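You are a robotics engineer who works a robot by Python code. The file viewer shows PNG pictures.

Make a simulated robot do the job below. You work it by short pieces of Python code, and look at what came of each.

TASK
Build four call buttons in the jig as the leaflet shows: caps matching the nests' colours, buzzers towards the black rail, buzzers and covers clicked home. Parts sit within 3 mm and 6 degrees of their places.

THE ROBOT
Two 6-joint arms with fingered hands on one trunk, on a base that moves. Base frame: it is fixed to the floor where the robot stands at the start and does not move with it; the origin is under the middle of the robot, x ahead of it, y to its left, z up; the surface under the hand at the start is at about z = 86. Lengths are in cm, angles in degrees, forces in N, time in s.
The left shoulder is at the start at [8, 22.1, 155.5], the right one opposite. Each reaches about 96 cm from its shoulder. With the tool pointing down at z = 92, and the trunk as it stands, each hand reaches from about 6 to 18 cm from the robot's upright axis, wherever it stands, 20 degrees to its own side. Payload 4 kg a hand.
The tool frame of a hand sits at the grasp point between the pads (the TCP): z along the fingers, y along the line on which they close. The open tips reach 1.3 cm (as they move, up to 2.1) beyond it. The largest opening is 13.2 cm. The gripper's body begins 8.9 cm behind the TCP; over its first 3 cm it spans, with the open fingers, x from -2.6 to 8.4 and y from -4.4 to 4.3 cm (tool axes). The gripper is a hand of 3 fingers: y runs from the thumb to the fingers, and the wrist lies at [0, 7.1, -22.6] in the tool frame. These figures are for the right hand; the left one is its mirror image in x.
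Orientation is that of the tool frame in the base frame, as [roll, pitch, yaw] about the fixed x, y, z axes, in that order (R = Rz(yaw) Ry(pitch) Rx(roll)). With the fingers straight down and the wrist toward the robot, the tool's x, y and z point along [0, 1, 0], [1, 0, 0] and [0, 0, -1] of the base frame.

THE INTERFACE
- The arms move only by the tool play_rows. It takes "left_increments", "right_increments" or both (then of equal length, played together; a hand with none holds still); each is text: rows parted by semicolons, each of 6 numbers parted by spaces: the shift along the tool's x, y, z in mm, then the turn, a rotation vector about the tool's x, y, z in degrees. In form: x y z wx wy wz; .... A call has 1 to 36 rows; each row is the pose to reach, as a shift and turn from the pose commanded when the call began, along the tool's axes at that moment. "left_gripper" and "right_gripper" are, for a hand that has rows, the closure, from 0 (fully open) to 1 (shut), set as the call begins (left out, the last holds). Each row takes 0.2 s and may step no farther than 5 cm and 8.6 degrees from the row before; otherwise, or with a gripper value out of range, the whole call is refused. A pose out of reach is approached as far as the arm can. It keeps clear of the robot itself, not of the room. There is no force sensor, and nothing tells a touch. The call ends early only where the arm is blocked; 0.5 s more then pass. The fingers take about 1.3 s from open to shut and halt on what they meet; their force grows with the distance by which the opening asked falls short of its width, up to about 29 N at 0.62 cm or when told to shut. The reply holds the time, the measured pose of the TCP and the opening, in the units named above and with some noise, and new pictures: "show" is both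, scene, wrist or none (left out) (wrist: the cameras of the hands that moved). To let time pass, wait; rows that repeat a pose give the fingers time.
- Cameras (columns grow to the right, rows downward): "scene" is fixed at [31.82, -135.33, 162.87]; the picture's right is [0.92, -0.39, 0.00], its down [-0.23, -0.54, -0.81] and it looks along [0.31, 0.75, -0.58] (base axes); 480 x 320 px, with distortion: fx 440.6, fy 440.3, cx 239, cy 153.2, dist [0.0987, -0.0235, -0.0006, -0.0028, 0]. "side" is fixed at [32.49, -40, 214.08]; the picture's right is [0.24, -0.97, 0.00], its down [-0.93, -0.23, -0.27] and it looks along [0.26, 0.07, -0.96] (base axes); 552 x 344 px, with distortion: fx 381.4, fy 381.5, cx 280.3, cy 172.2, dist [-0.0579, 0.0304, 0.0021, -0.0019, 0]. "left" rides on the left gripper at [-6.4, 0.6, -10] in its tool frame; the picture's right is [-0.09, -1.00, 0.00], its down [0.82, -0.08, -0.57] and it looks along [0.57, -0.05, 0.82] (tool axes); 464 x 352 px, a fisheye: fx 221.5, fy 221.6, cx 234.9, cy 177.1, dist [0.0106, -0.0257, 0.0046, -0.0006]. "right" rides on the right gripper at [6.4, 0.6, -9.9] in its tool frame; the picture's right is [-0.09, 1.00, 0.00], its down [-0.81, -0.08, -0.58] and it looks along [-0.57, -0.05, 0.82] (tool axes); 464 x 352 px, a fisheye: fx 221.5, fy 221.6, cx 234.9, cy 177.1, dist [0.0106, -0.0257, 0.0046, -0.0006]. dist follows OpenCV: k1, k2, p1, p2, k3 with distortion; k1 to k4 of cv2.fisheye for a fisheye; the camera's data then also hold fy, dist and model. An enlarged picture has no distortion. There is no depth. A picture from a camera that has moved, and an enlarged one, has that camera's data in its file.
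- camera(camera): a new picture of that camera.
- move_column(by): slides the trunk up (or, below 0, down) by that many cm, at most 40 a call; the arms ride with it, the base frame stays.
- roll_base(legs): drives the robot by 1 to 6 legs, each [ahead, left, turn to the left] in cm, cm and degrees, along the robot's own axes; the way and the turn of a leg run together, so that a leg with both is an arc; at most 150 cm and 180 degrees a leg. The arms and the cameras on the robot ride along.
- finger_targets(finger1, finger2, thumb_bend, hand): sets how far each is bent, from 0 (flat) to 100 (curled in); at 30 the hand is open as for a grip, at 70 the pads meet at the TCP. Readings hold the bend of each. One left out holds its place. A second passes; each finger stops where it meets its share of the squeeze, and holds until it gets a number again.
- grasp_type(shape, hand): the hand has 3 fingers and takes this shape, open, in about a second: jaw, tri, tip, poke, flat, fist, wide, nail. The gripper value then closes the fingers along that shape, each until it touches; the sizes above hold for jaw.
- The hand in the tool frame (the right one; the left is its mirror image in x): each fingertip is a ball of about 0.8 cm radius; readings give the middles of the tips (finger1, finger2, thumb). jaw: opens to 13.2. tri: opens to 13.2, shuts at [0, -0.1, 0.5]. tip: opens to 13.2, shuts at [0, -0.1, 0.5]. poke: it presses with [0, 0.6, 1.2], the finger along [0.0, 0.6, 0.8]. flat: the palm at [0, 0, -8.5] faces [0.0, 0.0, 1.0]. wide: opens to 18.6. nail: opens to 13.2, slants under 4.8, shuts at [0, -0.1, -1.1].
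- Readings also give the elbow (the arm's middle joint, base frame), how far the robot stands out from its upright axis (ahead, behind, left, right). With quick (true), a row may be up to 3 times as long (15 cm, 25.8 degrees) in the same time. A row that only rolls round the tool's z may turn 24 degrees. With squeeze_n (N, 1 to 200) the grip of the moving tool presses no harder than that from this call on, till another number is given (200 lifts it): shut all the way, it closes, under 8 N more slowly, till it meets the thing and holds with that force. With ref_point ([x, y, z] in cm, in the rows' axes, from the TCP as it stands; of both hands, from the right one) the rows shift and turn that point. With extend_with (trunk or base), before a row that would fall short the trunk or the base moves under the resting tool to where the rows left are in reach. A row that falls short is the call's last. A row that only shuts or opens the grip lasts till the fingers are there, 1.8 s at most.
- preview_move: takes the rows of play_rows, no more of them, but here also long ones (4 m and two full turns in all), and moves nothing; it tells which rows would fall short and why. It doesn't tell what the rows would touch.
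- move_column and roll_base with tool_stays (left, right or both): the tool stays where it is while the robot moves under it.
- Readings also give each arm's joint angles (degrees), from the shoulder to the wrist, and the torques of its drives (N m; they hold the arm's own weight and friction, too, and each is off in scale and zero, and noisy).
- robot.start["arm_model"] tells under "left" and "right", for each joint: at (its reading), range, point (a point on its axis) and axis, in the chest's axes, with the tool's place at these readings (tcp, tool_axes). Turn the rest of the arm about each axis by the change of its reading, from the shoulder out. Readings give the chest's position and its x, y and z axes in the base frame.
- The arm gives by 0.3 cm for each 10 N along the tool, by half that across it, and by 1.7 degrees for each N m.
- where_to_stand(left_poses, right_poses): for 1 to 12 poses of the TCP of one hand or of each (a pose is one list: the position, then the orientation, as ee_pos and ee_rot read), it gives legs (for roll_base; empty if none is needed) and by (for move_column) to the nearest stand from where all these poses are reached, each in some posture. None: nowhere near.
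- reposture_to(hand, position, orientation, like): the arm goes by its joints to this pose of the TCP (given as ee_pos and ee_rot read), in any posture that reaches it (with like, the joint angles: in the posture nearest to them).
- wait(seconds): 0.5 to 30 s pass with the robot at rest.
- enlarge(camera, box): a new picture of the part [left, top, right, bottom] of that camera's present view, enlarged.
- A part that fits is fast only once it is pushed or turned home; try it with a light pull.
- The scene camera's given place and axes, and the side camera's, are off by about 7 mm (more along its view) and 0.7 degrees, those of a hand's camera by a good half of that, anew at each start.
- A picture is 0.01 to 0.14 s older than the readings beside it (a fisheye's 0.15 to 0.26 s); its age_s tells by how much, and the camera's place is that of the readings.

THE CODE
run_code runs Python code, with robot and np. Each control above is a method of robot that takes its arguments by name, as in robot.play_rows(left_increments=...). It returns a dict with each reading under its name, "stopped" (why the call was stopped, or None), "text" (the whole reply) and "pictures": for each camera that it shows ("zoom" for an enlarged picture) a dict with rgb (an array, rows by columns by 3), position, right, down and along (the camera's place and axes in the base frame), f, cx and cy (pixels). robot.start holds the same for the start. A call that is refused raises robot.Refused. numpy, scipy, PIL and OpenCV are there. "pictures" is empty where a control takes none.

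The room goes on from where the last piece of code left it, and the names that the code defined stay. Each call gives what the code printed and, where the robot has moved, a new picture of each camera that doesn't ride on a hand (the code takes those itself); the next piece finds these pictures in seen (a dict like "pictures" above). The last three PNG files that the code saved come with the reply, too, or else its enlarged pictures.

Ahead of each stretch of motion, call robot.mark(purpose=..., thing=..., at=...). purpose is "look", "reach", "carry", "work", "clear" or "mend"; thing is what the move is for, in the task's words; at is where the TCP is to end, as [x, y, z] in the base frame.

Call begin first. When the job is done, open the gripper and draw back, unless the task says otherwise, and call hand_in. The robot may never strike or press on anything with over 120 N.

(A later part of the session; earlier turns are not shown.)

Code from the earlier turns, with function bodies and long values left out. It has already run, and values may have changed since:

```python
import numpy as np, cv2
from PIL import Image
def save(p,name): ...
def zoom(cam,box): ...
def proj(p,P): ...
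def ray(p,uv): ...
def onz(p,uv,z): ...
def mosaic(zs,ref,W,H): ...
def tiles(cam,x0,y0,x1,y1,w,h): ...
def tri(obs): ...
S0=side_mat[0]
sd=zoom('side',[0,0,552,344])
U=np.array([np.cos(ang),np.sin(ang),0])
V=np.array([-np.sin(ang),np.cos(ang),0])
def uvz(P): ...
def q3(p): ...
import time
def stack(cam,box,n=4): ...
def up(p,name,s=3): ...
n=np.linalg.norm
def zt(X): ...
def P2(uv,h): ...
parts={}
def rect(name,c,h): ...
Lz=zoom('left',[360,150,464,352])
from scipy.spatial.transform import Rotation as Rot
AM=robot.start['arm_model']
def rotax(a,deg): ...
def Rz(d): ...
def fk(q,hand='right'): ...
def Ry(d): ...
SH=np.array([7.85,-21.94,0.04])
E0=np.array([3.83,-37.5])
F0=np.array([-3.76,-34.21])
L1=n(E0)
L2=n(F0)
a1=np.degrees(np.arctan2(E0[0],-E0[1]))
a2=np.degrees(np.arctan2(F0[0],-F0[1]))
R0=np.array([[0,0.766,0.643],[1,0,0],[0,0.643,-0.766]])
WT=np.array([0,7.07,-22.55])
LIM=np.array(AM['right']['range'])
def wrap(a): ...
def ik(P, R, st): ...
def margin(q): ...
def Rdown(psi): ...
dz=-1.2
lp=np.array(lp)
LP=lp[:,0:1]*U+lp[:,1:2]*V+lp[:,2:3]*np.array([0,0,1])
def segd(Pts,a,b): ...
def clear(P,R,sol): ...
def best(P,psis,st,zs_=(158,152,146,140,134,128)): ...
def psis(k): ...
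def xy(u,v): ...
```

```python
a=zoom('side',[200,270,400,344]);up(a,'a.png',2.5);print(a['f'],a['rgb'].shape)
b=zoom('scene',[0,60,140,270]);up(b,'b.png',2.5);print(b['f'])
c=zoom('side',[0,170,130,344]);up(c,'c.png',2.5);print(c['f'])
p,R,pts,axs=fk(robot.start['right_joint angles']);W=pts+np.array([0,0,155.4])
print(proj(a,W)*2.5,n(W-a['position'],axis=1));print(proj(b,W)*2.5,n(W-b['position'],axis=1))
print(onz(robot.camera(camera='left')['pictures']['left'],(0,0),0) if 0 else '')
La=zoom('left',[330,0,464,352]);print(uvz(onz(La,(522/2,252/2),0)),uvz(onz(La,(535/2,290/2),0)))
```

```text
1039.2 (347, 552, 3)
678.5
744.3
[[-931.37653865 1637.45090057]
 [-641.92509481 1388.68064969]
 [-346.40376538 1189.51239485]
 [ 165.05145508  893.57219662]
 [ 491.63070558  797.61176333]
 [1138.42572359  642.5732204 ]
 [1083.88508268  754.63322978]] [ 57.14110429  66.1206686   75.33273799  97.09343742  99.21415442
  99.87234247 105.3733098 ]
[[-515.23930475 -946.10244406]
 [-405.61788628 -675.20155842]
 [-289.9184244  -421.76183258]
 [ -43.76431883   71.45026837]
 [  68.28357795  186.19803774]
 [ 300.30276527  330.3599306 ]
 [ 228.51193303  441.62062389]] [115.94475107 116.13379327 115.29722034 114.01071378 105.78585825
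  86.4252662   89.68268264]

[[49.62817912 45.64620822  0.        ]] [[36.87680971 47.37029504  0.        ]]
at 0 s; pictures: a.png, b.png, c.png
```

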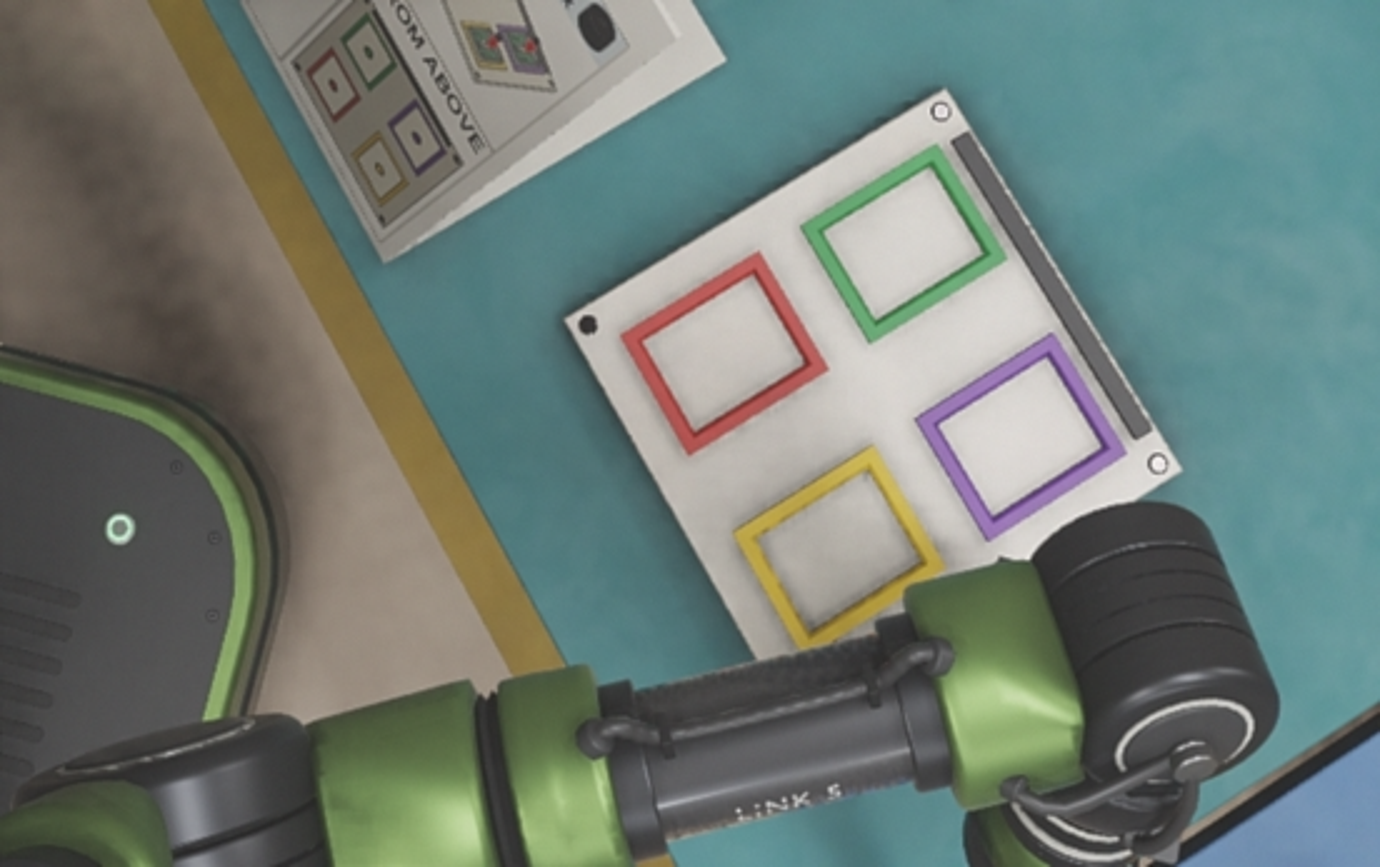

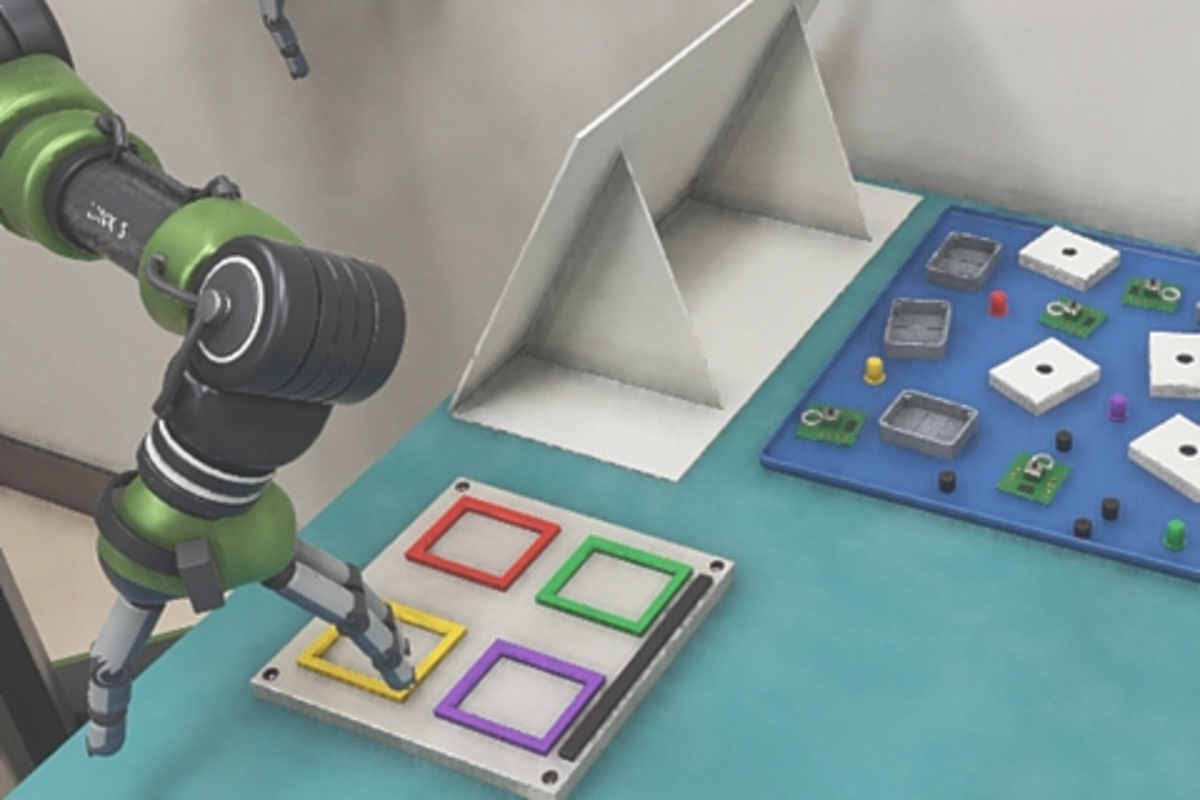

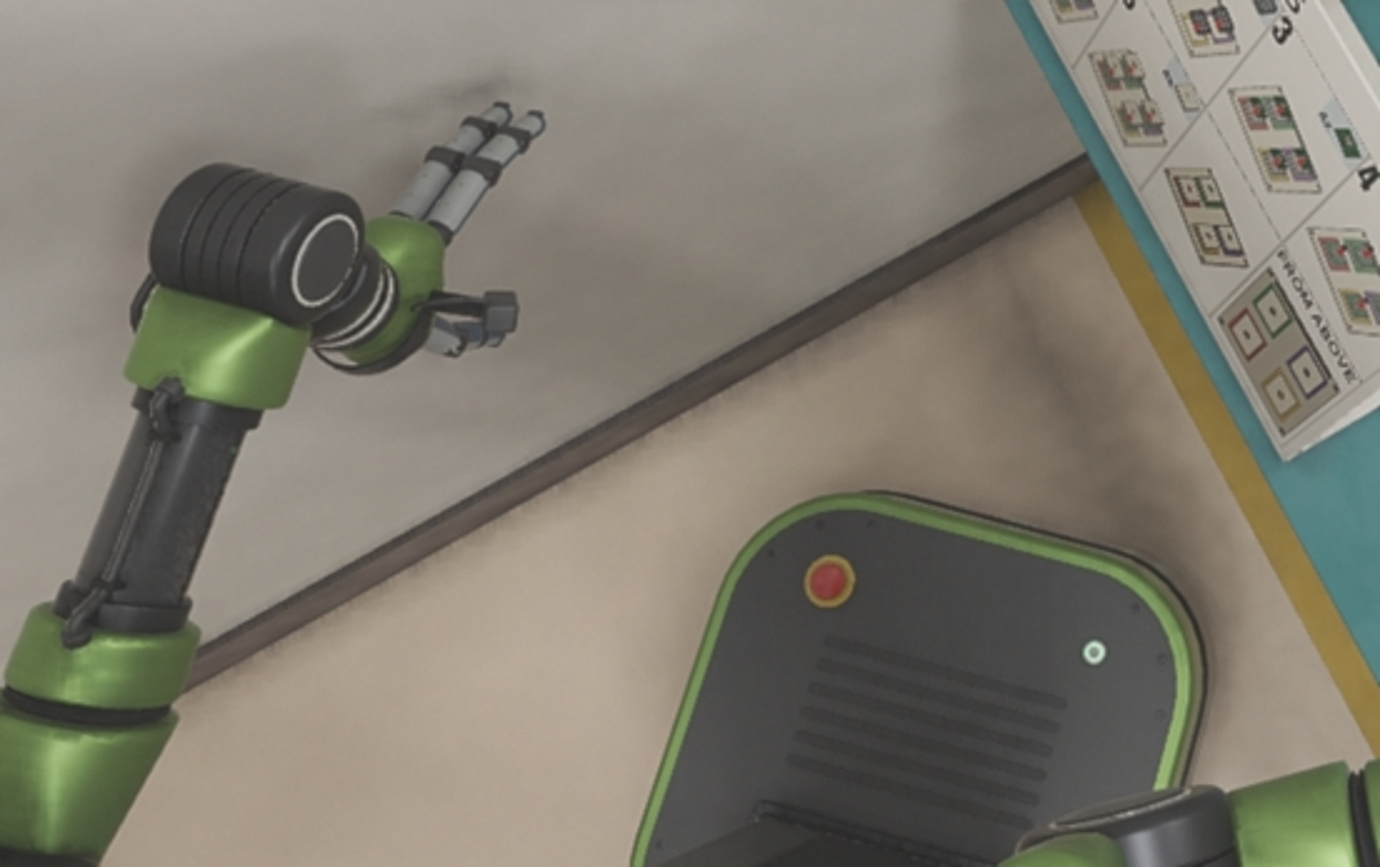

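```python
def links(P,R,sol):
    q,S,E,W=sol
    az=np.degrees(np.arctan2(*(W-S)[[1,0]]))
    if q[1]<-900: pass
    # forearm axis
    d=(W-E)/n(W-E);side=np.array([-np.sin(np.radians(az)),np.cos(np.radians(az)),0])
    cand=[rotax(side,s*a2)@d for s in(1,-1)]
    upd=(E-S)/n(E-S)
    f=min(cand,key=lambda c:c@upd)
    Fa=lambda s:W-f*s
    T=lambda *a:P+R@np.array(a,float)
    return [(S,E,6.0),(Fa(34),Fa(21),4.7),(Fa(21),Fa(8),3.6),(Fa(8),Fa(3),4.5),(W,W+1e-3,6.8),(W,T(0,0,-12.5),4.8),(T(0,0,-10),T(7.4,0.6,-11),2.3),(T(0,4,-8),T(0,3,0),2.3),(T(0,-4,-8),T(0,-3,0),1.3)]
def clear(P,R,sol):
    caps=links(P,R,sol)
    c=min(segd(LP,a,b)-r for a,b,r in caps)
    w=min(48.0-max(a@V,b@V)-r for a,b,r in caps)
    return c,w
def best(P,psis,st,zs_=(158.5,154,150,146,142,138,134,128),tilts=(0,)):
    res=[]
    for psi in psis:
      for t in tilts:
        R=Rdown(psi)@Ry(t)
        for z in zs_:
            for s in ik(P,R,(st[0],st[1],st[2],z))[1:]+ik(P,R,(st[0],st[1],st[2],z))[:1]:
                if margin(s[0])<3 or s[0][3]<22: continue
                c,w=clear(P,R,s);res.append((min(c,w),psi,t,z,s[0].round(0)));break
    return sorted(res,key=lambda a:-a[0])
keys=['base1','base2','base3','base4','cov1','cov2','cov4','brd1','brd3','brd4','yellow','red']
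print(keys)
def stand_for_shoulder(su,sv,hd):
    o=xy(su,sv)-Rz(hd)@SH;return (o[0],o[1],hd)
for su in [34,40,46,52]:
  for sv in [-20,-12,-4,4,12,20]:
    st=stand_for_shoulder(su,sv,0);row=[]
    for k in keys:
        P=parts[k][0].copy();P[2]=87.7;b=best(P,psis(k),st);row.append('%5.1f'%b[0][0] if b else ' none')
    print(su,'%3d'%sv,*row)
```

```text
['base1', 'base2', 'base3', 'base4', 'cov1', 'cov2', 'cov4', 'brd1', 'brd3', 'brd4', 'yellow', 'red']
34 -20   4.9  -1.0  -3.1  none  -4.6  none   1.5   3.8  -3.8  none   1.0  -2.8
34 -12   2.8   2.1   0.9  none  -2.7  -1.9  -0.8   3.2  -0.3  -4.2   1.9   1.5
34  -4   3.1   1.9   0.5  -4.8  -1.0   0.4  -2.9   0.5   2.4  -3.0   2.8   2.8
34   4   0.4   2.8   1.8  -1.5  -0.4  -1.7   4.5  -2.7   2.3   0.5   0.3   0.7
34  12   5.0   0.4   2.8   3.1   0.7  -1.5   1.3  -2.5   1.9   1.2  -0.7   2.4
34  20   5.4  -0.3   0.4   0.9  -0.1   4.8  -0.1  -0.3   0.8   4.2  -1.1   4.5
40 -20   6.4   3.5  -0.5  none  -3.2  -3.3   4.6   5.3  -2.3  none   2.6   1.8
40 -12   3.4   3.5   2.2  -3.9   1.6   2.0   6.3   3.0   4.7  -2.3   3.5   3.4
40  -4   3.1   2.8   3.0   0.7  -0.1   5.0   7.6  -1.5   4.1   1.1  -0.3   5.3
40   4   1.3  -0.2   2.8   5.3   0.3   6.2   4.2  -2.7   1.4   4.8  -1.8   6.1
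40  12  -1.4  -2.3  -0.3   5.3  -0.6   5.5   6.3  -2.5   2.7   5.0  -2.1   2.1
40  20  -1.5  -2.6  -2.6   2.7  -0.6   6.7   5.0  -2.5   6.3   4.0  -2.0   0.5
46 -20   8.2   2.7   0.9   0.8   2.2   4.8   7.7   5.5   2.1  -0.4   4.6   3.6
46 -12   4.9   5.3   2.1   3.5   2.6   6.9   8.6   4.5   6.1   1.4   2.9   2.6
46  -4   0.5   0.7   3.0   4.8   1.9   9.5   7.6  -0.6   2.0   5.0  -0.5   7.2
46   4  -2.1  -2.4   0.7   3.9  -0.5   5.5   8.5  -2.7   6.3   5.0  -2.2   2.7
46  12  -1.9  -2.6  -1.4   5.3  -0.6   7.7   8.4  -2.6   4.1   2.4  -2.4  -0.0
46  20  -1.8  -2.7  -2.5   3.9  -0.6   8.0   5.9  -2.5   2.1   0.8  -2.1  -1.8
52 -20  10.1   4.7   4.5   5.3   3.5   7.9  10.9   5.5   6.3   3.2   6.3   5.4
52 -12   6.9   3.3   3.0   5.3   3.5   9.5  11.0   5.5   5.2   5.0   4.7   4.3
52  -4   1.8   0.3   3.0   5.3   1.0   9.7  12.0   0.8   6.3   5.0   2.1   5.3
52   4  -2.0  -2.0  -0.1   5.3  -0.6   9.5  15.3  -2.6   4.2   2.7  -1.9   0.6
52  12  -1.8  -2.3  -1.7   2.8  -0.6   9.5  12.3  -2.6   1.5   0.5  -2.1  -1.9
52  20  -1.9  -2.3  -2.3   1.3  -0.6   8.4  12.3  -2.5  -1.0   0.5  -1.9  -2.0
at 0 s; pictures: none, as the robot has not moved
```

```python
nests={'red':(58.5,-8.3),'green':(68.4,-8.3),'purple':(68.4,-18.4),'yellow':(58.5,-18.4)}
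def table(st,zs_=(158.5,155,151,147,143,139)):
    for k in parts:
        P=parts[k][0].copy();P[2]=87.9;row=[]
        for z in zs_:
            b=best(P,psis(k),st,zs_=(z,))
            row.append(' '.join('%4d:%.0f'%(x[1],x[0]) for x in b[:3] if x[0]>1.5).ljust(22))
        print(k.ljust(6),'|'.join(row))
    for k,(u,v) in nests.items():
        P=xy(u,v);P[2]=89.3
        for z in (zs_[0],zs_[-1]):
            b=best(P,[-45.7,44.3,-135.7,134.3],st,zs_=(z,))
            print(k,z,[(round(x[0],1),x[1],x[4][[0,1,3,4,5,6]].astype(int).tolist()) for x in b])
for su,sv,hd in [(50,-14,-15)]:
    st=stand_for_shoulder(su,sv,hd);print(st,uvz(np.r_[st[:2],0]));table(st)
```

```text
(np.float64(22.997038112878116), np.float64(-22.33830854838393), -15) [32.04884805  0.85739693  0.        ]
base1   -47:4 -137:3         |-137:3  -47:2         |-137:4                |-137:4                |-137:4                |-137:5                
base2   -26:5   63:2         |                      |                      |                      |                      |                      
base3                        |                      | -44:3                |                      |                      |                      
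base4                        |                      |                      |                      |-157:4                |                      
cov1                         |-151:4                |                      |                      |                      |                      
cov2                         | 153:7                |-116:9                |-116:4                |-116:2                |  63:4                
cov3    109:3                | -70:6                |  19:5  -70:2         |                      |-160:2                |-160:3                
cov4   -161:10               | 108:6 -161:6         |-161:4  108:2         | -71:11 -161:3        |  18:10  -71:8 -161:3 |-161:4                
brd1   -126:2                |-126:2                |-126:2                |-126:3                |-126:3                |-126:4                
brd2    -49:11   40:7 -139:6 | -49:7 -139:5   40:3  |-139:5                |-139:6  130:2         |-139:7  130:3         |-139:7  130:4         
brd3   -144:5                | 125:3                |                      | -54:5                | -54:2                |                      
brd4                         |                      |                      |-131:2                |                      |                      
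bz1     -90:9 -135:5   90:4  | -45:10  -90:6   45:6 | -45:5  -90:4 -135:4  |-135:5  -90:3         |-135:5  -90:3  135:2  |-135:5  -90:4  135:3  
bz2    -135:9 -180:6   90:6  | -90:10   45:8 -135:7 | -45:9    0:9  -90:7  |-135:6 -180:6  -90:6  |-180:7 -135:6  -90:5  |-180:7 -135:7  135:5  
bz3     -90:13   45:10 -135:9| -45:12    0:11  -90:9|-135:7  -90:7 -180:6  |-135:7 -180:7  -90:6  |-180:8 -135:7  135:6  |-180:8 -135:8  135:6  
bz4     -90:6  -45:6 -135:6  | -90:6 -135:6 -180:4  |-135:6  -90:6 -180:5  | -90:6 -135:6 -180:5  |-135:7 -180:6  135:3  |-135:8 -180:6  135:3  
red     -90:6                | -90:2   90:2         |  45:3  -45:3         |                      |                      |                      
yellow                       |                      |                      |                      | -90:2                | -90:3 -135:2         
purple -135:7  135:4         | -90:10   90:5 -135:4 | -90:5 -135:3         |   0:9  -45:6  -90:3  |-135:3  -90:2         |-135:3  -90:2         
green  -135:13   90:11 -180:9|-135:10 -180:7   90:6 | -90:11   45:9 -135:8 | -45:12    0:12  -90:9| -90:7 -135:6 -180:6  |-135:6 -180:6  135:5  
red 158.5 [(np.float64(7.1), -135.7, [40, -41, 110, -140, 79, -111]), (np.float64(6.8), 134.3, [-45, -45, 111, 135, 63, 96]), (np.float64(-1.6), 44.3, [-26, -32, 106, 158, 108, 146])]
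red 139 []
green 158.5 [(np.float64(11.2), -135.7, [35, -28, 104, -140, 82, -102]), (np.float64(4.8), 134.3, [4, -36, 108, 152, 39, 43]), (np.float64(1.2), 44.3, [-4, -22, 100, 147, 102, 125])]
green 139 [(np.float64(11.2), -135.7, [35, -30, 138, -138, 107, -81]), (np.float64(4.8), 134.3, [4, -41, 143, -18, -67, -151])]
purple 158.5 [(np.float64(16.4), -135.7, [63, -23, 101, -146, 100, -122]), (np.float64(14.9), 134.3, [52, -36, 108, -157, 36, -36]), (np.float64(9.3), 44.3, [22, -27, 104, 140, 85, 105])]
purple 139 [(np.float64(14.9), 134.3, [52, -42, 144, 15, -65, 157]), (np.float64(9.3), 44.3, [22, -29, 138, 138, 109, 84])]
yellow 158.5 [(np.float64(15.6), -135.7, [84, -33, 107, -157, 106, -144]), (np.float64(14.0), 134.3, [103, -47, 111, -135, 59, -94]), (np.float64(8.1), 44.3, [13, -41, 110, 142, 84, 117])]
yellow 139 []
at 0 s; pictures: none, as the robot has not moved
```

```python
a=zoom('side',[100,290,260,344]);im=np.clip((a['rgb']/255.)**0.55*255,0,255).astype(np.uint8);up(im,'a.png',2.5)
b=zoom('right',[20,0,200,90]);im=np.clip((b['rgb']/255.)**0.55*255,0,255).astype(np.uint8);up(im,'b.png',2)
c=zoom('left',[400,30,464,160]);im=np.clip((c['rgb']/255.)**0.55*255,0,255).astype(np.uint8);up(im,'c.png',2)
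print(robot.where_to_stand(right_poses=[[93.8,-42.2,88,180,0,-67],[76.6,-28,88,180,0,46],[35,-47.7,90,180,0,44.3],[34.6,-61.7,90,180,0,44.3]])['text'])
```

```text
legs: [[30.0, -22.5, 0.0]]
by: 0.0
at 0 s; pictures: scene, side, a.png, b.png, c.png
```

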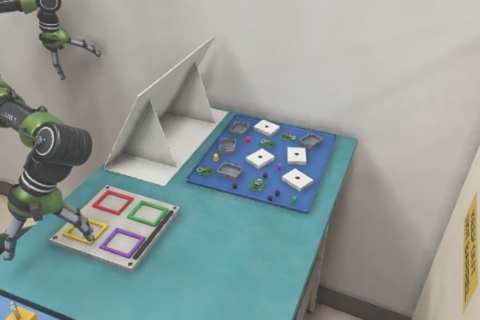

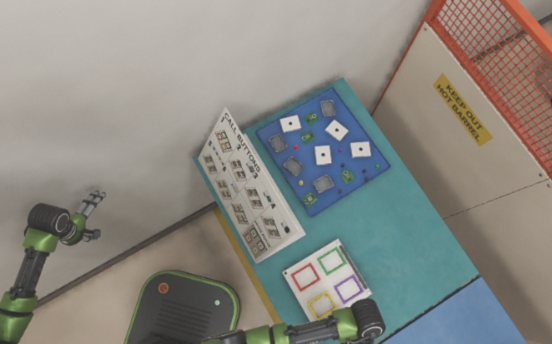

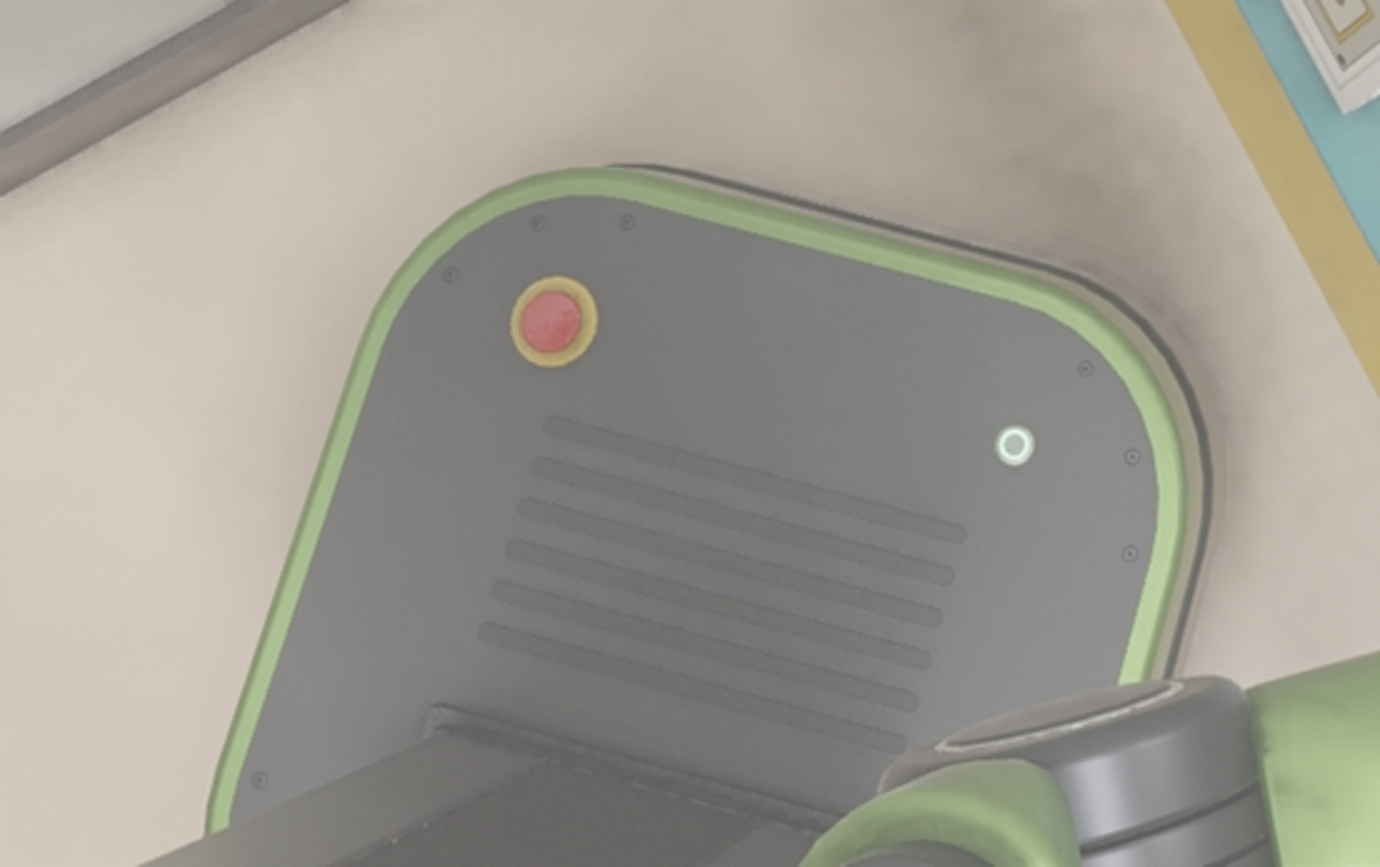

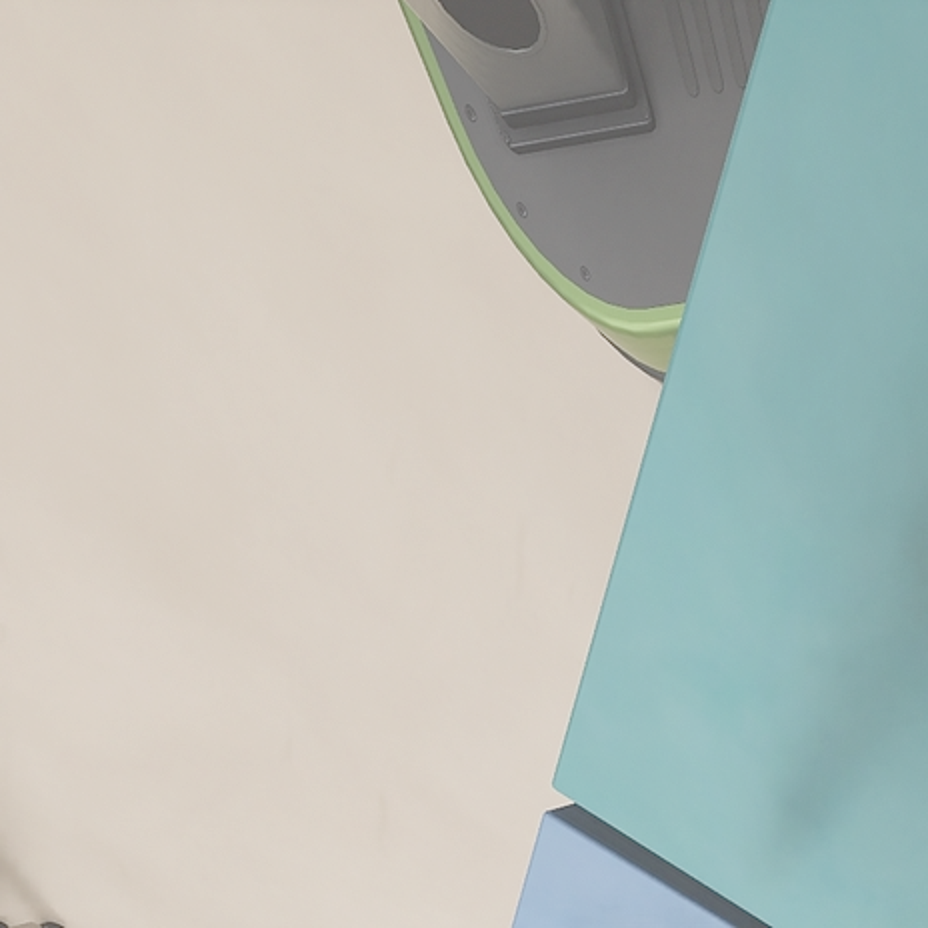

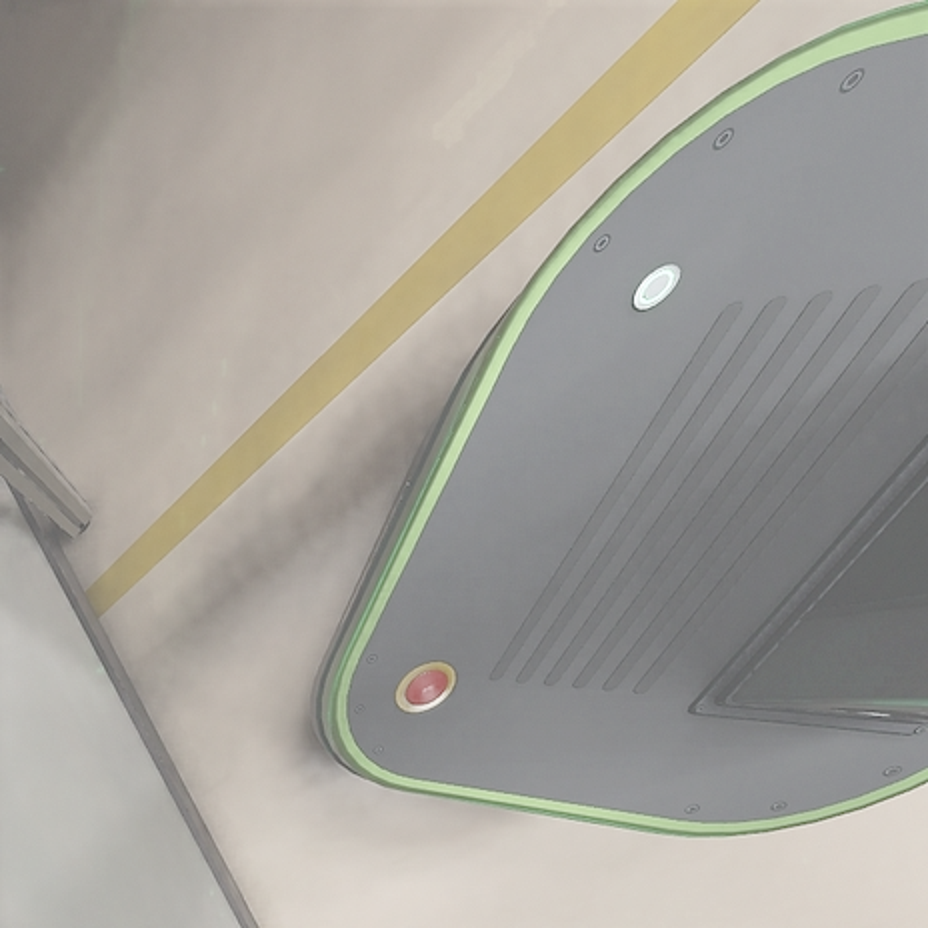

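```python
X,e=tri([(a,(437/2.5,708/2.5)),(c,(692/2,712/2))]);print('foot corner',X.round(1),e)
X,e=tri([(a,(552/2.5,320/2.5)),(c,(428/2,686/2))]);print('estop',X.round(1),e)
print(onz(b,(627/2,92/2),31),onz(b,(500/2,112/2),31))
d=zoom('left',[200,0,420,60]);im=np.clip((d['rgb']/255.)**0.55*255,0,255).astype(np.uint8)
im=cv2.resize(im,None,fx=2,fy=2,interpolation=cv2.INTER_CUBIC)
for z in (0,10,20,30,45):
    for v in range(-40,50,10):
        p=proj(d,xy(50,v)+[0,0,z])[0]*2
        if (xy(50,v)+[0,0,z]-d['position'])@d['along']>0: cv2.circle(im,(int(p[0]),int(p[1])),3,(255,0,0) if z else (0,0,255),-1);cv2.putText(im,f'{v},{z}',(int(p[0]),int(p[1])),0,0.4,(255,255,0))
Image.fromarray(im).save('a.png')
```

```text
foot corner [-6.7 13.5 22.6] [np.float64(0.30825798979466484), np.float64(0.3082579897946615)]
estop [14.4 13.8 22.6] [np.float64(0.0037259390591955644), np.float64(0.0037259390591856253)]
[[ -4.93018    -14.81980974  31.        ]] [[-15.70561362 -14.6735413   31.        ]]
at 0 s; pictures: a.png
```

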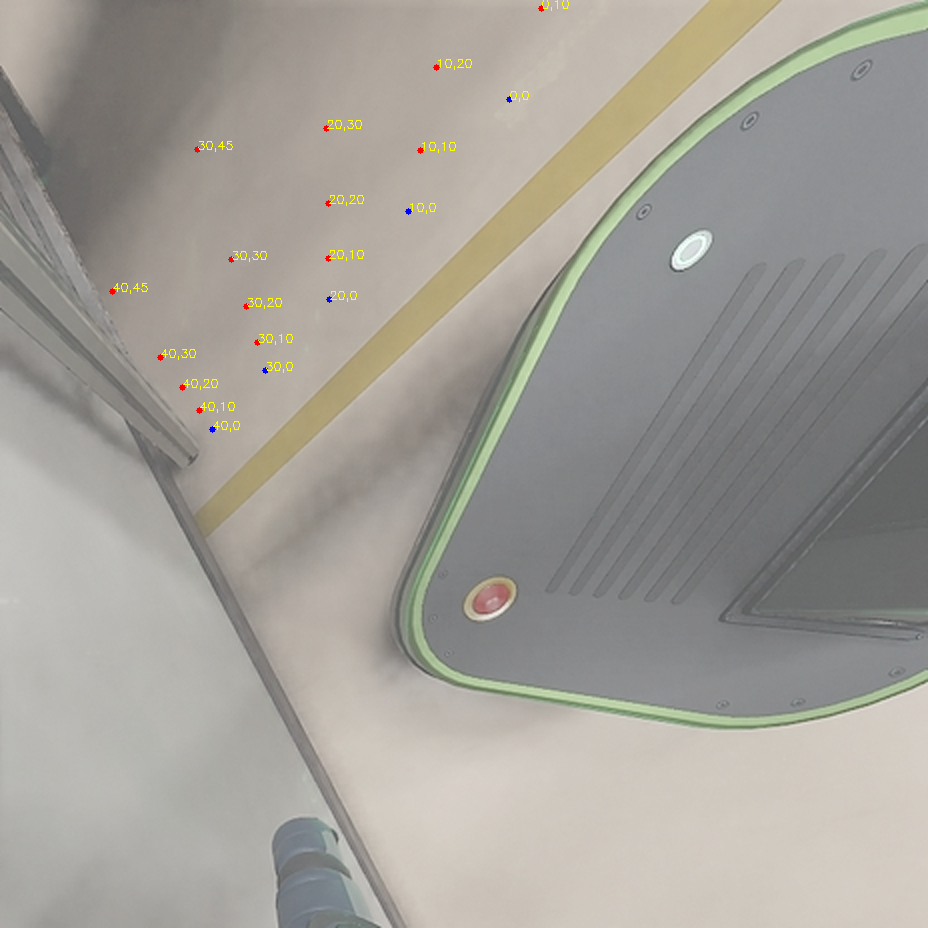

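```python
def selfclear(sol,st):
    q,S,E,W=sol;Rb=Rz(st[2]);o=np.array([st[0],st[1],0])
    m=1e9
    for X,r in ((E,7.0),(W,7),((S+E)/2,6)):
        e=Rb.T@(X-o)
        d=np.maximum(0,np.maximum(np.array([-20,-12])-e[:2],e[:2]-np.array([-8,12])));m=min(m,n(d)-r)
    return m
def feas(P,R,st,j4min=22):
    out=[]
    for s in ik(P,R,st):
        if margin(s[0])<4 or s[0][3]<j4min: continue
        if selfclear(s,st)<1: continue
        c,w=clear(P,R,s);out.append((min(c,w+1),s[0]))
    return out
ZS=np.arange(158.5,136,-2.0)
def pickmap(k,st):
    P=parts[k][0].copy();P[2]=87.9
    ps=psis(k) if k[:3] in('bas','cov','brd') else list(range(-180,180,30))
    Mx=np.full((len(ps),len(ZS)),-9.)
    for i,psi in enumerate(ps):
        R=Rdown(psi)
        for j,z in enumerate(ZS):
            f=feas(P,R,(*st,z))
            if f: Mx[i,j]=f[0][0]
    return ps,Mx
hard=['base1','base2','base3','base4','cov1','brd1','brd3','brd4','yellow','red']
t=time.time();print(hard)
for su in (48,52,55):
  for sv in (-22,-18,-14,-10):
    st=stand_for_shoulder(su,sv,-25);row=[]
    for k in hard:
        ps,Mx=pickmap(k,st);Mr=np.minimum(Mx[:,1:],Mx[:,:-1]);i,j=np.unravel_index(Mr.argmax(),Mr.shape)
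        row.append('%4.1f/%4.1f@%d'%(Mx.max(),Mr.max(),ZS[j]))
    print(su,sv,*row)
print(time.time()-t)
```

```text
['base1', 'base2', 'base3', 'base4', 'cov1', 'brd1', 'brd3', 'brd4', 'yellow', 'red']
48 -22  9.2/ 7.0@138  4.2/ 1.8@138  2.8/ 0.5@154 -9.0/-9.0@158  1.5/-1.7@144  5.0/ 4.7@138  3.8/ 1.3@150 -9.0/-9.0@158  4.5/ 4.0@138  5.8/ 2.3@150
48 -18  6.2/ 5.8@138  4.7/ 2.0@154  3.8/ 1.3@158  4.4/-9.0@158  4.0/ 1.0@150  4.6/ 4.3@138  4.8/ 2.0@154  3.3/ 1.3@142  3.9/ 3.2@138  6.4/ 3.5@158
48 -14  4.9/ 4.4@138  6.0/ 3.4@158  4.0/ 1.0@150  4.7/ 3.0@142  4.3/ 1.7@154  4.1/ 3.8@138  6.5/ 3.8@158  6.0/ 2.8@148  2.8/ 2.2@138  8.1/ 4.8@158
48 -10  3.3/ 2.8@138  3.0/ 0.9@158  4.0/ 1.9@154  4.4/ 2.4@146  4.5/ 3.0@158  2.9/ 2.7@138  7.3/ 3.8@150  6.0/ 3.6@152  0.8/ 0.3@140  7.5/ 3.8@154
52 -22  8.7/ 8.4@138  4.6/ 3.4@138  3.9/ 1.6@156 -9.0/-9.0@158  1.6/-1.0@146  5.5/ 5.2@138  7.4/ 4.4@154  4.2/ 3.0@140  6.3/ 5.4@138  6.9/ 3.3@148
52 -18  7.5/ 7.2@138  5.5/ 3.0@156  4.0/ 1.4@148  6.3/ 5.3@142  4.5/ 1.7@152  5.1/ 4.8@138  8.6/ 5.5@158  5.3/ 3.1@146  5.2/ 4.6@138  6.7/ 3.9@156
52 -14  6.1/ 5.6@138  4.5/ 2.3@158  4.0/ 1.7@152  6.1/ 4.5@146  4.5/ 2.8@156  4.5/ 4.2@138  5.6/ 3.5@148  6.0/ 5.4@152  4.3/ 3.6@138  7.9/ 4.7@156
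52 -10  4.4/ 3.9@138  2.2/ 1.0@138  4.0/ 2.9@156  6.3/ 6.3@152  4.1/ 2.1@158  3.9/ 3.5@138  7.3/ 6.4@154  6.0/ 3.8@154  2.3/ 1.7@140  7.4/ 4.3@156
55 -22  9.4/ 9.2@138  6.2/ 4.6@138  3.9/ 1.6@138  6.3/ 5.3@138  3.1/ 0.7@148  5.5/ 5.5@138  8.9/ 6.0@142  6.0/ 5.0@144  7.0/ 6.5@138  7.7/ 4.9@158
55 -18  8.6/ 8.2@138  7.1/ 4.7@158  4.0/ 2.8@150  6.3/ 6.0@144  4.5/ 3.5@154  5.5/ 5.2@138  7.1/ 5.0@146  6.0/ 6.0@150  6.3/ 5.7@138  8.2/ 5.6@158
55 -14  7.1/ 6.7@138  4.1/ 3.4@138  4.0/ 3.4@154  6.3/ 6.3@150  4.5/ 4.5@158  4.9/ 4.6@138  7.3/ 6.4@152  6.0/ 6.0@154  5.4/ 4.8@138  8.8/ 6.3@158
55 -10  5.3/ 4.9@138  3.1/ 2.4@138  4.0/ 4.0@158  6.3/ 6.3@154  3.8/ 1.8@158  4.2/ 3.9@138  7.3/ 7.3@156  6.0/ 6.0@158  4.1/ 3.5@138  8.6/ 5.9@158
14.121294975280762
at 0 s; pictures: none, as the robot has not moved
```

```python
def ik1(P,R,st):
    s=[a for a in ik(P,R,st) if a[0][5]<0]
    return s[0] if s else None
def feas1(P,R,st,j4min=22):
    s=ik1(P,R,st)
    if s is None or s[0][3]<j4min: return '  r'
    if margin(s[0])<3: return '  j'
    if selfclear(s,st)<1: return '  s'
    c,w=clear(P,R,s);return '%3d'%np.floor(min(c,w+1))
st=stand_for_shoulder(53,-15,-25);print(st,uvz(np.r_[st[:2],0]))
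print(' '*12+''.join('%4d'%z for z in ZS))
for k in parts:
    P=parts[k][0].copy();P[2]=87.9
    ps=psis(k) if k[:3] in('bas','cov','brd') else [-135.7,-90.7,-45.7,-0.7,44.3,89.3]
    for psi in ps:
        row=[feas1(P,Rdown(psi),(*st,z)) for z in ZS]
        if any(r.strip().lstrip('-').isdigit() and int(r)>=2 for r in row): print(k.ljust(6),'%5d'%wrap(psi+45.7),' '.join(row))
for k,(u,v) in nests.items():
    P=xy(u,v);P[2]=89.3
    for pu in [-90,-45,0,45,90,180]:
        print(k.ljust(6),'%5d'%pu,' '.join(feas1(P,Rdown(pu-45.7),(*st,z)) for z in ZS), ik1(P,Rdown(pu-45.7),(*st,155))[0].round(0))
```

```text
(np.float64(28.43834765664052), np.float64(-25.2059979655145), -25) [37.90152629  2.74886451  0.        ]
             158 156 154 152 150 148 146 144 142 140 138 136
base1     -2   4   3   3   j   j   j   j   j   j   j   j   j
base1    177  -1  -2  -1  -1  -1   0   0   1   1   1   2   2
base1    -92   4   4   4   4   4   5   5   5   5   6   6   6
base2    -71  -1  -2  -2  -2  -1  -1   0   0   1   2   2   3
base2     18   5   2   0   j   j   j   j   j   j   j   j   j
base3      1   r   r   r   3   2  -1  -2  -3  -4   j   j   j
base4   -111   r   r   r   r   r   r   6   5   3   2   1   0
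cov1    -105   r   4   3   1  -2  -4  -4  -5  -5  -4  -4  -3
cov2     -71   r   r   r   9   6   5   4   3   2   2   2   2
cov2     108   r   r   r   r   r   r   r   r   6   4   3   j
cov2    -161   r   8   5   2   0   0  -1  -2  -2  -1  -1   0
cov3    -115   2   1   1   1   1   1   2   3   3   4   5   5
cov3     -25  10   7   5   3   2   2   1   1   1   j   j   j
cov3      64   r   r   r   6   j   j   j   j   j   j   j   j
cov3     154   3   1  -1  -3  -3  -2  -1  -1   0   0   0   0
cov4     -25   r   r   r   r  13  11   9   8   7   j   j   j
cov4     154  11   7   5   3   2   1   1   1   1   1   1   2
cov4    -115   9   7   6   5   5   4   4   4   5   5   5   5
brd1     -80   2   2   2   2   3   3   3   3   3   4   4   4
brd2      86   6   4   3   2   j   j   j   j   j   j   j   j
brd2     176   2   2   1   2   2   2   3   3   4   4   5   6
brd2     -93   6   6   6   6   6   7   7   7   8   8   8   8
brd2      -3  10   8   6   j   j   j   j   j   j   j   j   j
brd3     171   r   4   2   0  -2  -5  -4  -6  -5  -5  -4  -4
brd3     -98   5   2   1  -1  -1  -1  -1  -1   0   0   0   1
brd3      -8   r   r   r   r   r   6   4   3   1   0   j   j
brd4    -175   r   r   r   r   4   3   0  -1  -2  -3  -4  -5
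brd4     -85   r   r   r   r   5   3   2   1   0  -1  -2  -2
bz1      -89   6   5   5   5   5   5   6   6   6   7   7   7
bz1      -45   8   7   6   5   5   4   4   4   5   5   5   j
bz1        0   r  10   7   6   j   j   j   j   j   j   j   j
bz1       45   r   r   8   j   j   j   j   j   j   j   j   j
bz1       90  11   7   4   2   j   j   j   j   j   j   j   j
bz1      135   4   2   1   0   0   0   1   1   1   2   2   2
bz2      -89   9   8   8   8   7   7   7   7   7   8   8   8
bz2      -45  12  10   9   8   7   7   6   6   6   j   j   j
bz2        0   r   r  11   9   j   j   j   j   j   j   j   j
bz2       45   r   r  11   j   j   j   j   j   j   j   j   j
bz2       90  13   9   6   5   4   3   j   j   j   j   j   j
bz2      135   6   4   3   3   3   3   3   3   4   4   4   4
bz3      -89   9   9   8   8   8   8   8   8   8   8   9   9
bz3      -45  11  10   9   8   7   7   7   7   j   j   j   j
bz3        0  15  12  10   j   j   j   j   j   j   j   j   j
bz3       45   r  11   j   j   j   j   j   j   j   j   j   j
bz3       90   9   7   5   4   4   j   j   j   j   j   j   j
bz3      135   5   4   4   3   4   4   5   5   5   5   5   5
bz4      -89   7   6   6   7   7   7   7   7   8   8   9   9
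bz4      -45   7   7   6   6   7   7   7   8   8   j   j   j
bz4        0   6   j   j   j   j   j   j   j   j   j   j   j
bz4       90   2   2   1   j   j   j   j   j   j   j   j   j
bz4      135   1   0   0   0   1   1   2   2   3   3   4   4
red      -89   1  -1  -2  -3  -2  -1  -1   0   1   1   2   2
red      -45   5   3   1  -1  -1  -1  -1  -1  -1   0   0   0
red        0   r   r   7   4   1  -1  -1   j   j   j   j   j
red       45   r   r   r   r   6   j   j   j   j   j   j   j
red       90   r   r   r   r   3   j   j   j   j   j   j   j
red      135   r   3   1   0  -2  -4  -5  -5  -6  -6   j   j
yellow   -89   0   0   0   0   1   1   1   2   2   2   3   3
yellow   -45   1   1   0   1   1   1   2   2   3   3   4   4
purple   -89   7   5   4   4   4   3   3   4   4   4   4   5
purple   -45   r  10   8   6   5   4   3   3   3   3   3   3
purple     0   r   r   r   r   9   7   j   j   j   j   j   j
purple    90   r   r   r   r   6   4   j   j   j   j   j   j
purple   135   r   7   4   1   0  -1  -2  -2  -2  -1  -1  -1
green    -89  12  10   9   8   8   7   7   7   7   7   7   8
green    -45   r  17  13  11  10   9   9   8   8   7   j   j
green      0   r   r   r   r  14   j   j   j   j   j   j   j
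green     45   r   r   r   r  14   j   j   j   j   j   j   j
green     90   r   r  12   9   7   6   5   j   j   j   j   j
green    135   9   7   6   5   4   3   3   3   3   3   4   4
red      -90   s   s   s   s   s   s   s   s   s   j   j   j [ 25. -48.   0. 118.  41. -77.  74.]
red      -45   s   s   s   s   s   s   s   j   j   j   j   j [  11.  -41.    0.  116.   32. -100.   53.]
red        0   3   3   j   j   j   j   j   j   j   j   j   j [  -7.  -35.    0.  114.   19. -114.   30.]
red       45   j   j   j   j   j   j   j   j   j   j   j   j [ -27.  -33.    0.  113.    2. -120.    4.]
red       90  -2   j   j   j   j   j   j   j   j   j   j   j [ -48.  -34.    0.  114.  -15. -116.  -24.]
red      180   6   6   6   6   6   6   6   6   6   j   j   j [-82. -46.   0. 118. -39. -84. -68.]
green    -90   s   s   s   s   s   s   s   s   s   s   s   j [ 22. -34.   0. 113.  40. -83.  82.]
green    -45   s   s   s   j   j   j   j   j   j   j   j   j [  16.  -26.    0.  109.   31. -109.   53.]
green      0   j   j   j   j   j   j   j   j   j   j   j   j [   4.  -22.    0.  106.   13. -123.   20.]
green     45   j   j   j   j   j   j   j   j   j   j   j   j [  -9.  -22.    0.  106.  -12. -123.  -18.]
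green     90   1   1   1   j   j   j   j   j   j   j   j   j [ -21.  -26.    0.  109.  -31. -110.  -52.]
green    180   4   4   4   4   4   4   4   4   4   4   j   j [ -18.  -41.    0.  116.  -33.  -47. -124.]
purple   -90   s   s   s   s   s   j   j   j   j   j   j   j [  55.  -29.    0.  111.   33. -105.   58.]
purple   -45   j   j   j   j   j   j   j   j   j   j   j   j [  43.  -24.    0.  108.   17. -121.   26.]
purple     0   j   j   j   j   j   j   j   j   j   j   j   j [  29.  -23.    0.  107.   -7. -124.  -10.]
purple    45   s   s   j   j   j   j   j   j   j   j   j   j [  16.  -26.    0.  109.  -27. -113.  -45.]
purple    90   s   s   s   s   s   s   s   s   s   s   s   j [  7. -33.   0. 113. -39. -91. -73.]
purple   180   s   s   s   s   s   s   s   s   s   s   j   j [ 43. -43.   0. 117.  23. -38. 144.]
yellow   -90  13  12   j   j   j   j   j   j   j   j   j   j [  83.  -39.    0.  115.   19. -112.   29.]
yellow   -45   j   j   j   j   j   j   j   j   j   j   j   j [  59.  -37.    0.  115.    5. -118.    7.]
yellow     0   s   j   j   j   j   j   j   j   j   j   j   j [  36.  -37.    0.  115.  -11. -116.  -17.]
yellow    45   s   s   s   s   j   j   j   j   j   j   j   j [  12.  -41.    0.  116.  -24. -108.  -37.]
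yellow    90   8   8   8   8   8   8   8   8   8   j   j   j [-13. -46.   0. 118. -32. -95. -52.]
yellow   180   j   j   j   j   j   j   j   j   j   j   j   j [135. -51.   0. 118.  36. -88.  57.]
at 0 s; pictures: none, as the robot has not moved
```

```python
def Rof(rot): return Rot.from_euler('xyz',rot,degrees=True).as_matrix()
def rows_from(P0,R0_,poses):
    out=[]
    for P,R in poses:
        d=R0_.T@(np.array(P)-P0)*10;w=np.degrees(Rot.from_matrix(R0_.T@R).as_rotvec())
        out.append(' '.join('%.3f'%a for a in np.r_[d,w]))
    return ';'.join(out)
P0=np.array(robot.start['right_ee_pos']);Rs=Rof(robot.start['right_ee_rot'])
def rel(P,R,st):
    Rb=Rz(st[2]);return Rb.T@(P-np.array([st[0],st[1],st[3]]))+np.array([0,0,155.4]),Rb.T@R
def prev(P,R,st):
    Pr,Rr=rel(P,R,st)
    r=robot.preview_move(right_increments=rows_from(P0,Rs,[(Pr,Rr)]));return r
st=stand_for_shoulder(48,-14,-35)
for k,(u,v) in nests.items():
    P=xy(u,v);P[2]=89.3
    for pu in [-90,180]:
        s=ik1(P,Rdown(pu-45.7),(*st,158))
        r=prev(P,Rdown(pu-45.7),(*st,158));print(k,pu,s[0].round(0),round(selfclear(s,st),1),r['text'])
print(r.keys())
```

```text
red -90 [ 18. -39.   0. 110.  40. -80.  72.] -3.5 right hand would fall short: row 1 (row 1: joint 5 at its end (1 is at the shoulder); short by 40.2 cm and 90.0 degrees; the last pose is in reach with the trunk moved by -80.0 cm; with extend_with the robot looks for a place from which the rows are in reach)
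right fingertips at the last pose, as now bent (base frame): [[19.0, -25.7, 86.3], [16.6, -25.2, 86.3], [20.6, -10.8, 86.4]]
red 180 [-48. -44.   0. 112. -44. -53. -98.] 13.9 right hand would fall short: row 1 (row 1: the arm would meet the robot's body; short by 26.0 cm and 98.0 degrees; another posture of the arm reaches the last pose; with extend_with the robot looks for a place from which the rows are in reach)
right fingertips at the last pose, as now bent (base frame): [[11.7, -18.0, 86.3], [12.1, -15.6, 86.3], [26.6, -19.6, 86.4]]
green -90 [ 15. -25.   0. 103.  40. -84.  80.] 0.9 right hand would fall short: row 1 (row 1: joint 5 at its end (1 is at the shoulder); short by 39.4 cm and 91.0 degrees; another posture of the arm reaches the last pose; with extend_with the robot looks for a place from which the rows are in reach)
right fingertips at the last pose, as now bent (base frame): [[28.7, -27.5, 86.3], [26.4, -27.1, 86.3], [30.3, -12.7, 86.4]]
green 180 [ -12.  -33.    0.  108.  -24.  -39. -143.] 6.7 right hand would fall short: row 1 (row 1: the arm would meet the robot's body; short by 20.8 cm and 81.0 degrees; another posture of the arm reaches the last pose; with extend_with the robot looks for a place from which the rows are in reach)
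right fingertips at the last pose, as now bent (base frame): [[21.4, -19.8, 86.3], [21.9, -17.5, 86.3], [36.3, -21.4, 86.4]]
purple -90 [  40.  -21.    0.  100.   35. -100.   61.] 2.3 right hand would fall short: row 1 (row 1: joint 5 at its end (1 is at the shoulder); short by 30.0 cm and 90.0 degrees; another posture of the arm reaches the last pose; with extend_with the robot looks for a place from which the rows are in reach)
right fingertips at the last pose, as now bent (base frame): [[26.8, -37.4, 86.3], [24.5, -37.0, 86.3], [28.4, -22.6, 86.4]]
purple 180 [ 29. -34.   0. 108.  19. -37. 150.] -5.7 right hand would fall short: row 1 (row 1: the arm would meet the robot's body; short by 13.3 cm and 66.0 degrees; no clear posture reaches the last pose from here; it does with the base 10.0 cm ahead and 0.0 to the left; it does with the tool turned by [-12.0, -8.0, 0.0] degrees about the base axes; with extend_with the robot looks for a place from which the rows are in reach)
right fingertips at the last pose, as now bent (base frame): [[19.5, -29.8, 86.3], [20.0, -27.4, 86.3], [34.4, -31.3, 86.4]]
yellow -90 [  58.  -32.    0.  107.   27. -105.   43.] 0.1 right hand would fall short: row 1 (row 1: joint 5 at its end (1 is at the shoulder); short by 31.1 cm and 89.0 degrees; the last pose is in reach with the trunk moved by -80.0 cm; with extend_with the robot looks for a place from which the rows are in reach)
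right fingertips at the last pose, as now bent (base frame): [[17.1, -35.6, 86.3], [14.8, -35.2, 86.3], [18.7, -20.8, 86.4]]
yellow 180 [ 63. -46.   0. 112.  43. -48. 103.] -2.2 right hand would fall short: row 1 (row 1: the arm would meet the robot's body; short by 18.5 cm and 89.0 degrees; no clear posture reaches the last pose from here; it does with the base 10.0 cm ahead and 0.0 to the left; it does with the tool turned by [-3.0, -15.0, 0.0] degrees about the base axes; with extend_with the robot looks for a place from which the rows are in reach)
right fingertips at the last pose, as now bent (base frame): [[9.8, -27.9, 86.3], [10.3, -25.6, 86.3], [24.7, -29.5, 86.4]]
dict_keys(['stopped', 'text', 'right hand would fall short', 'right fingertips at the last pose, as now bent (base frame)', 'pictures'])
at 0 s; pictures: scene, side
```

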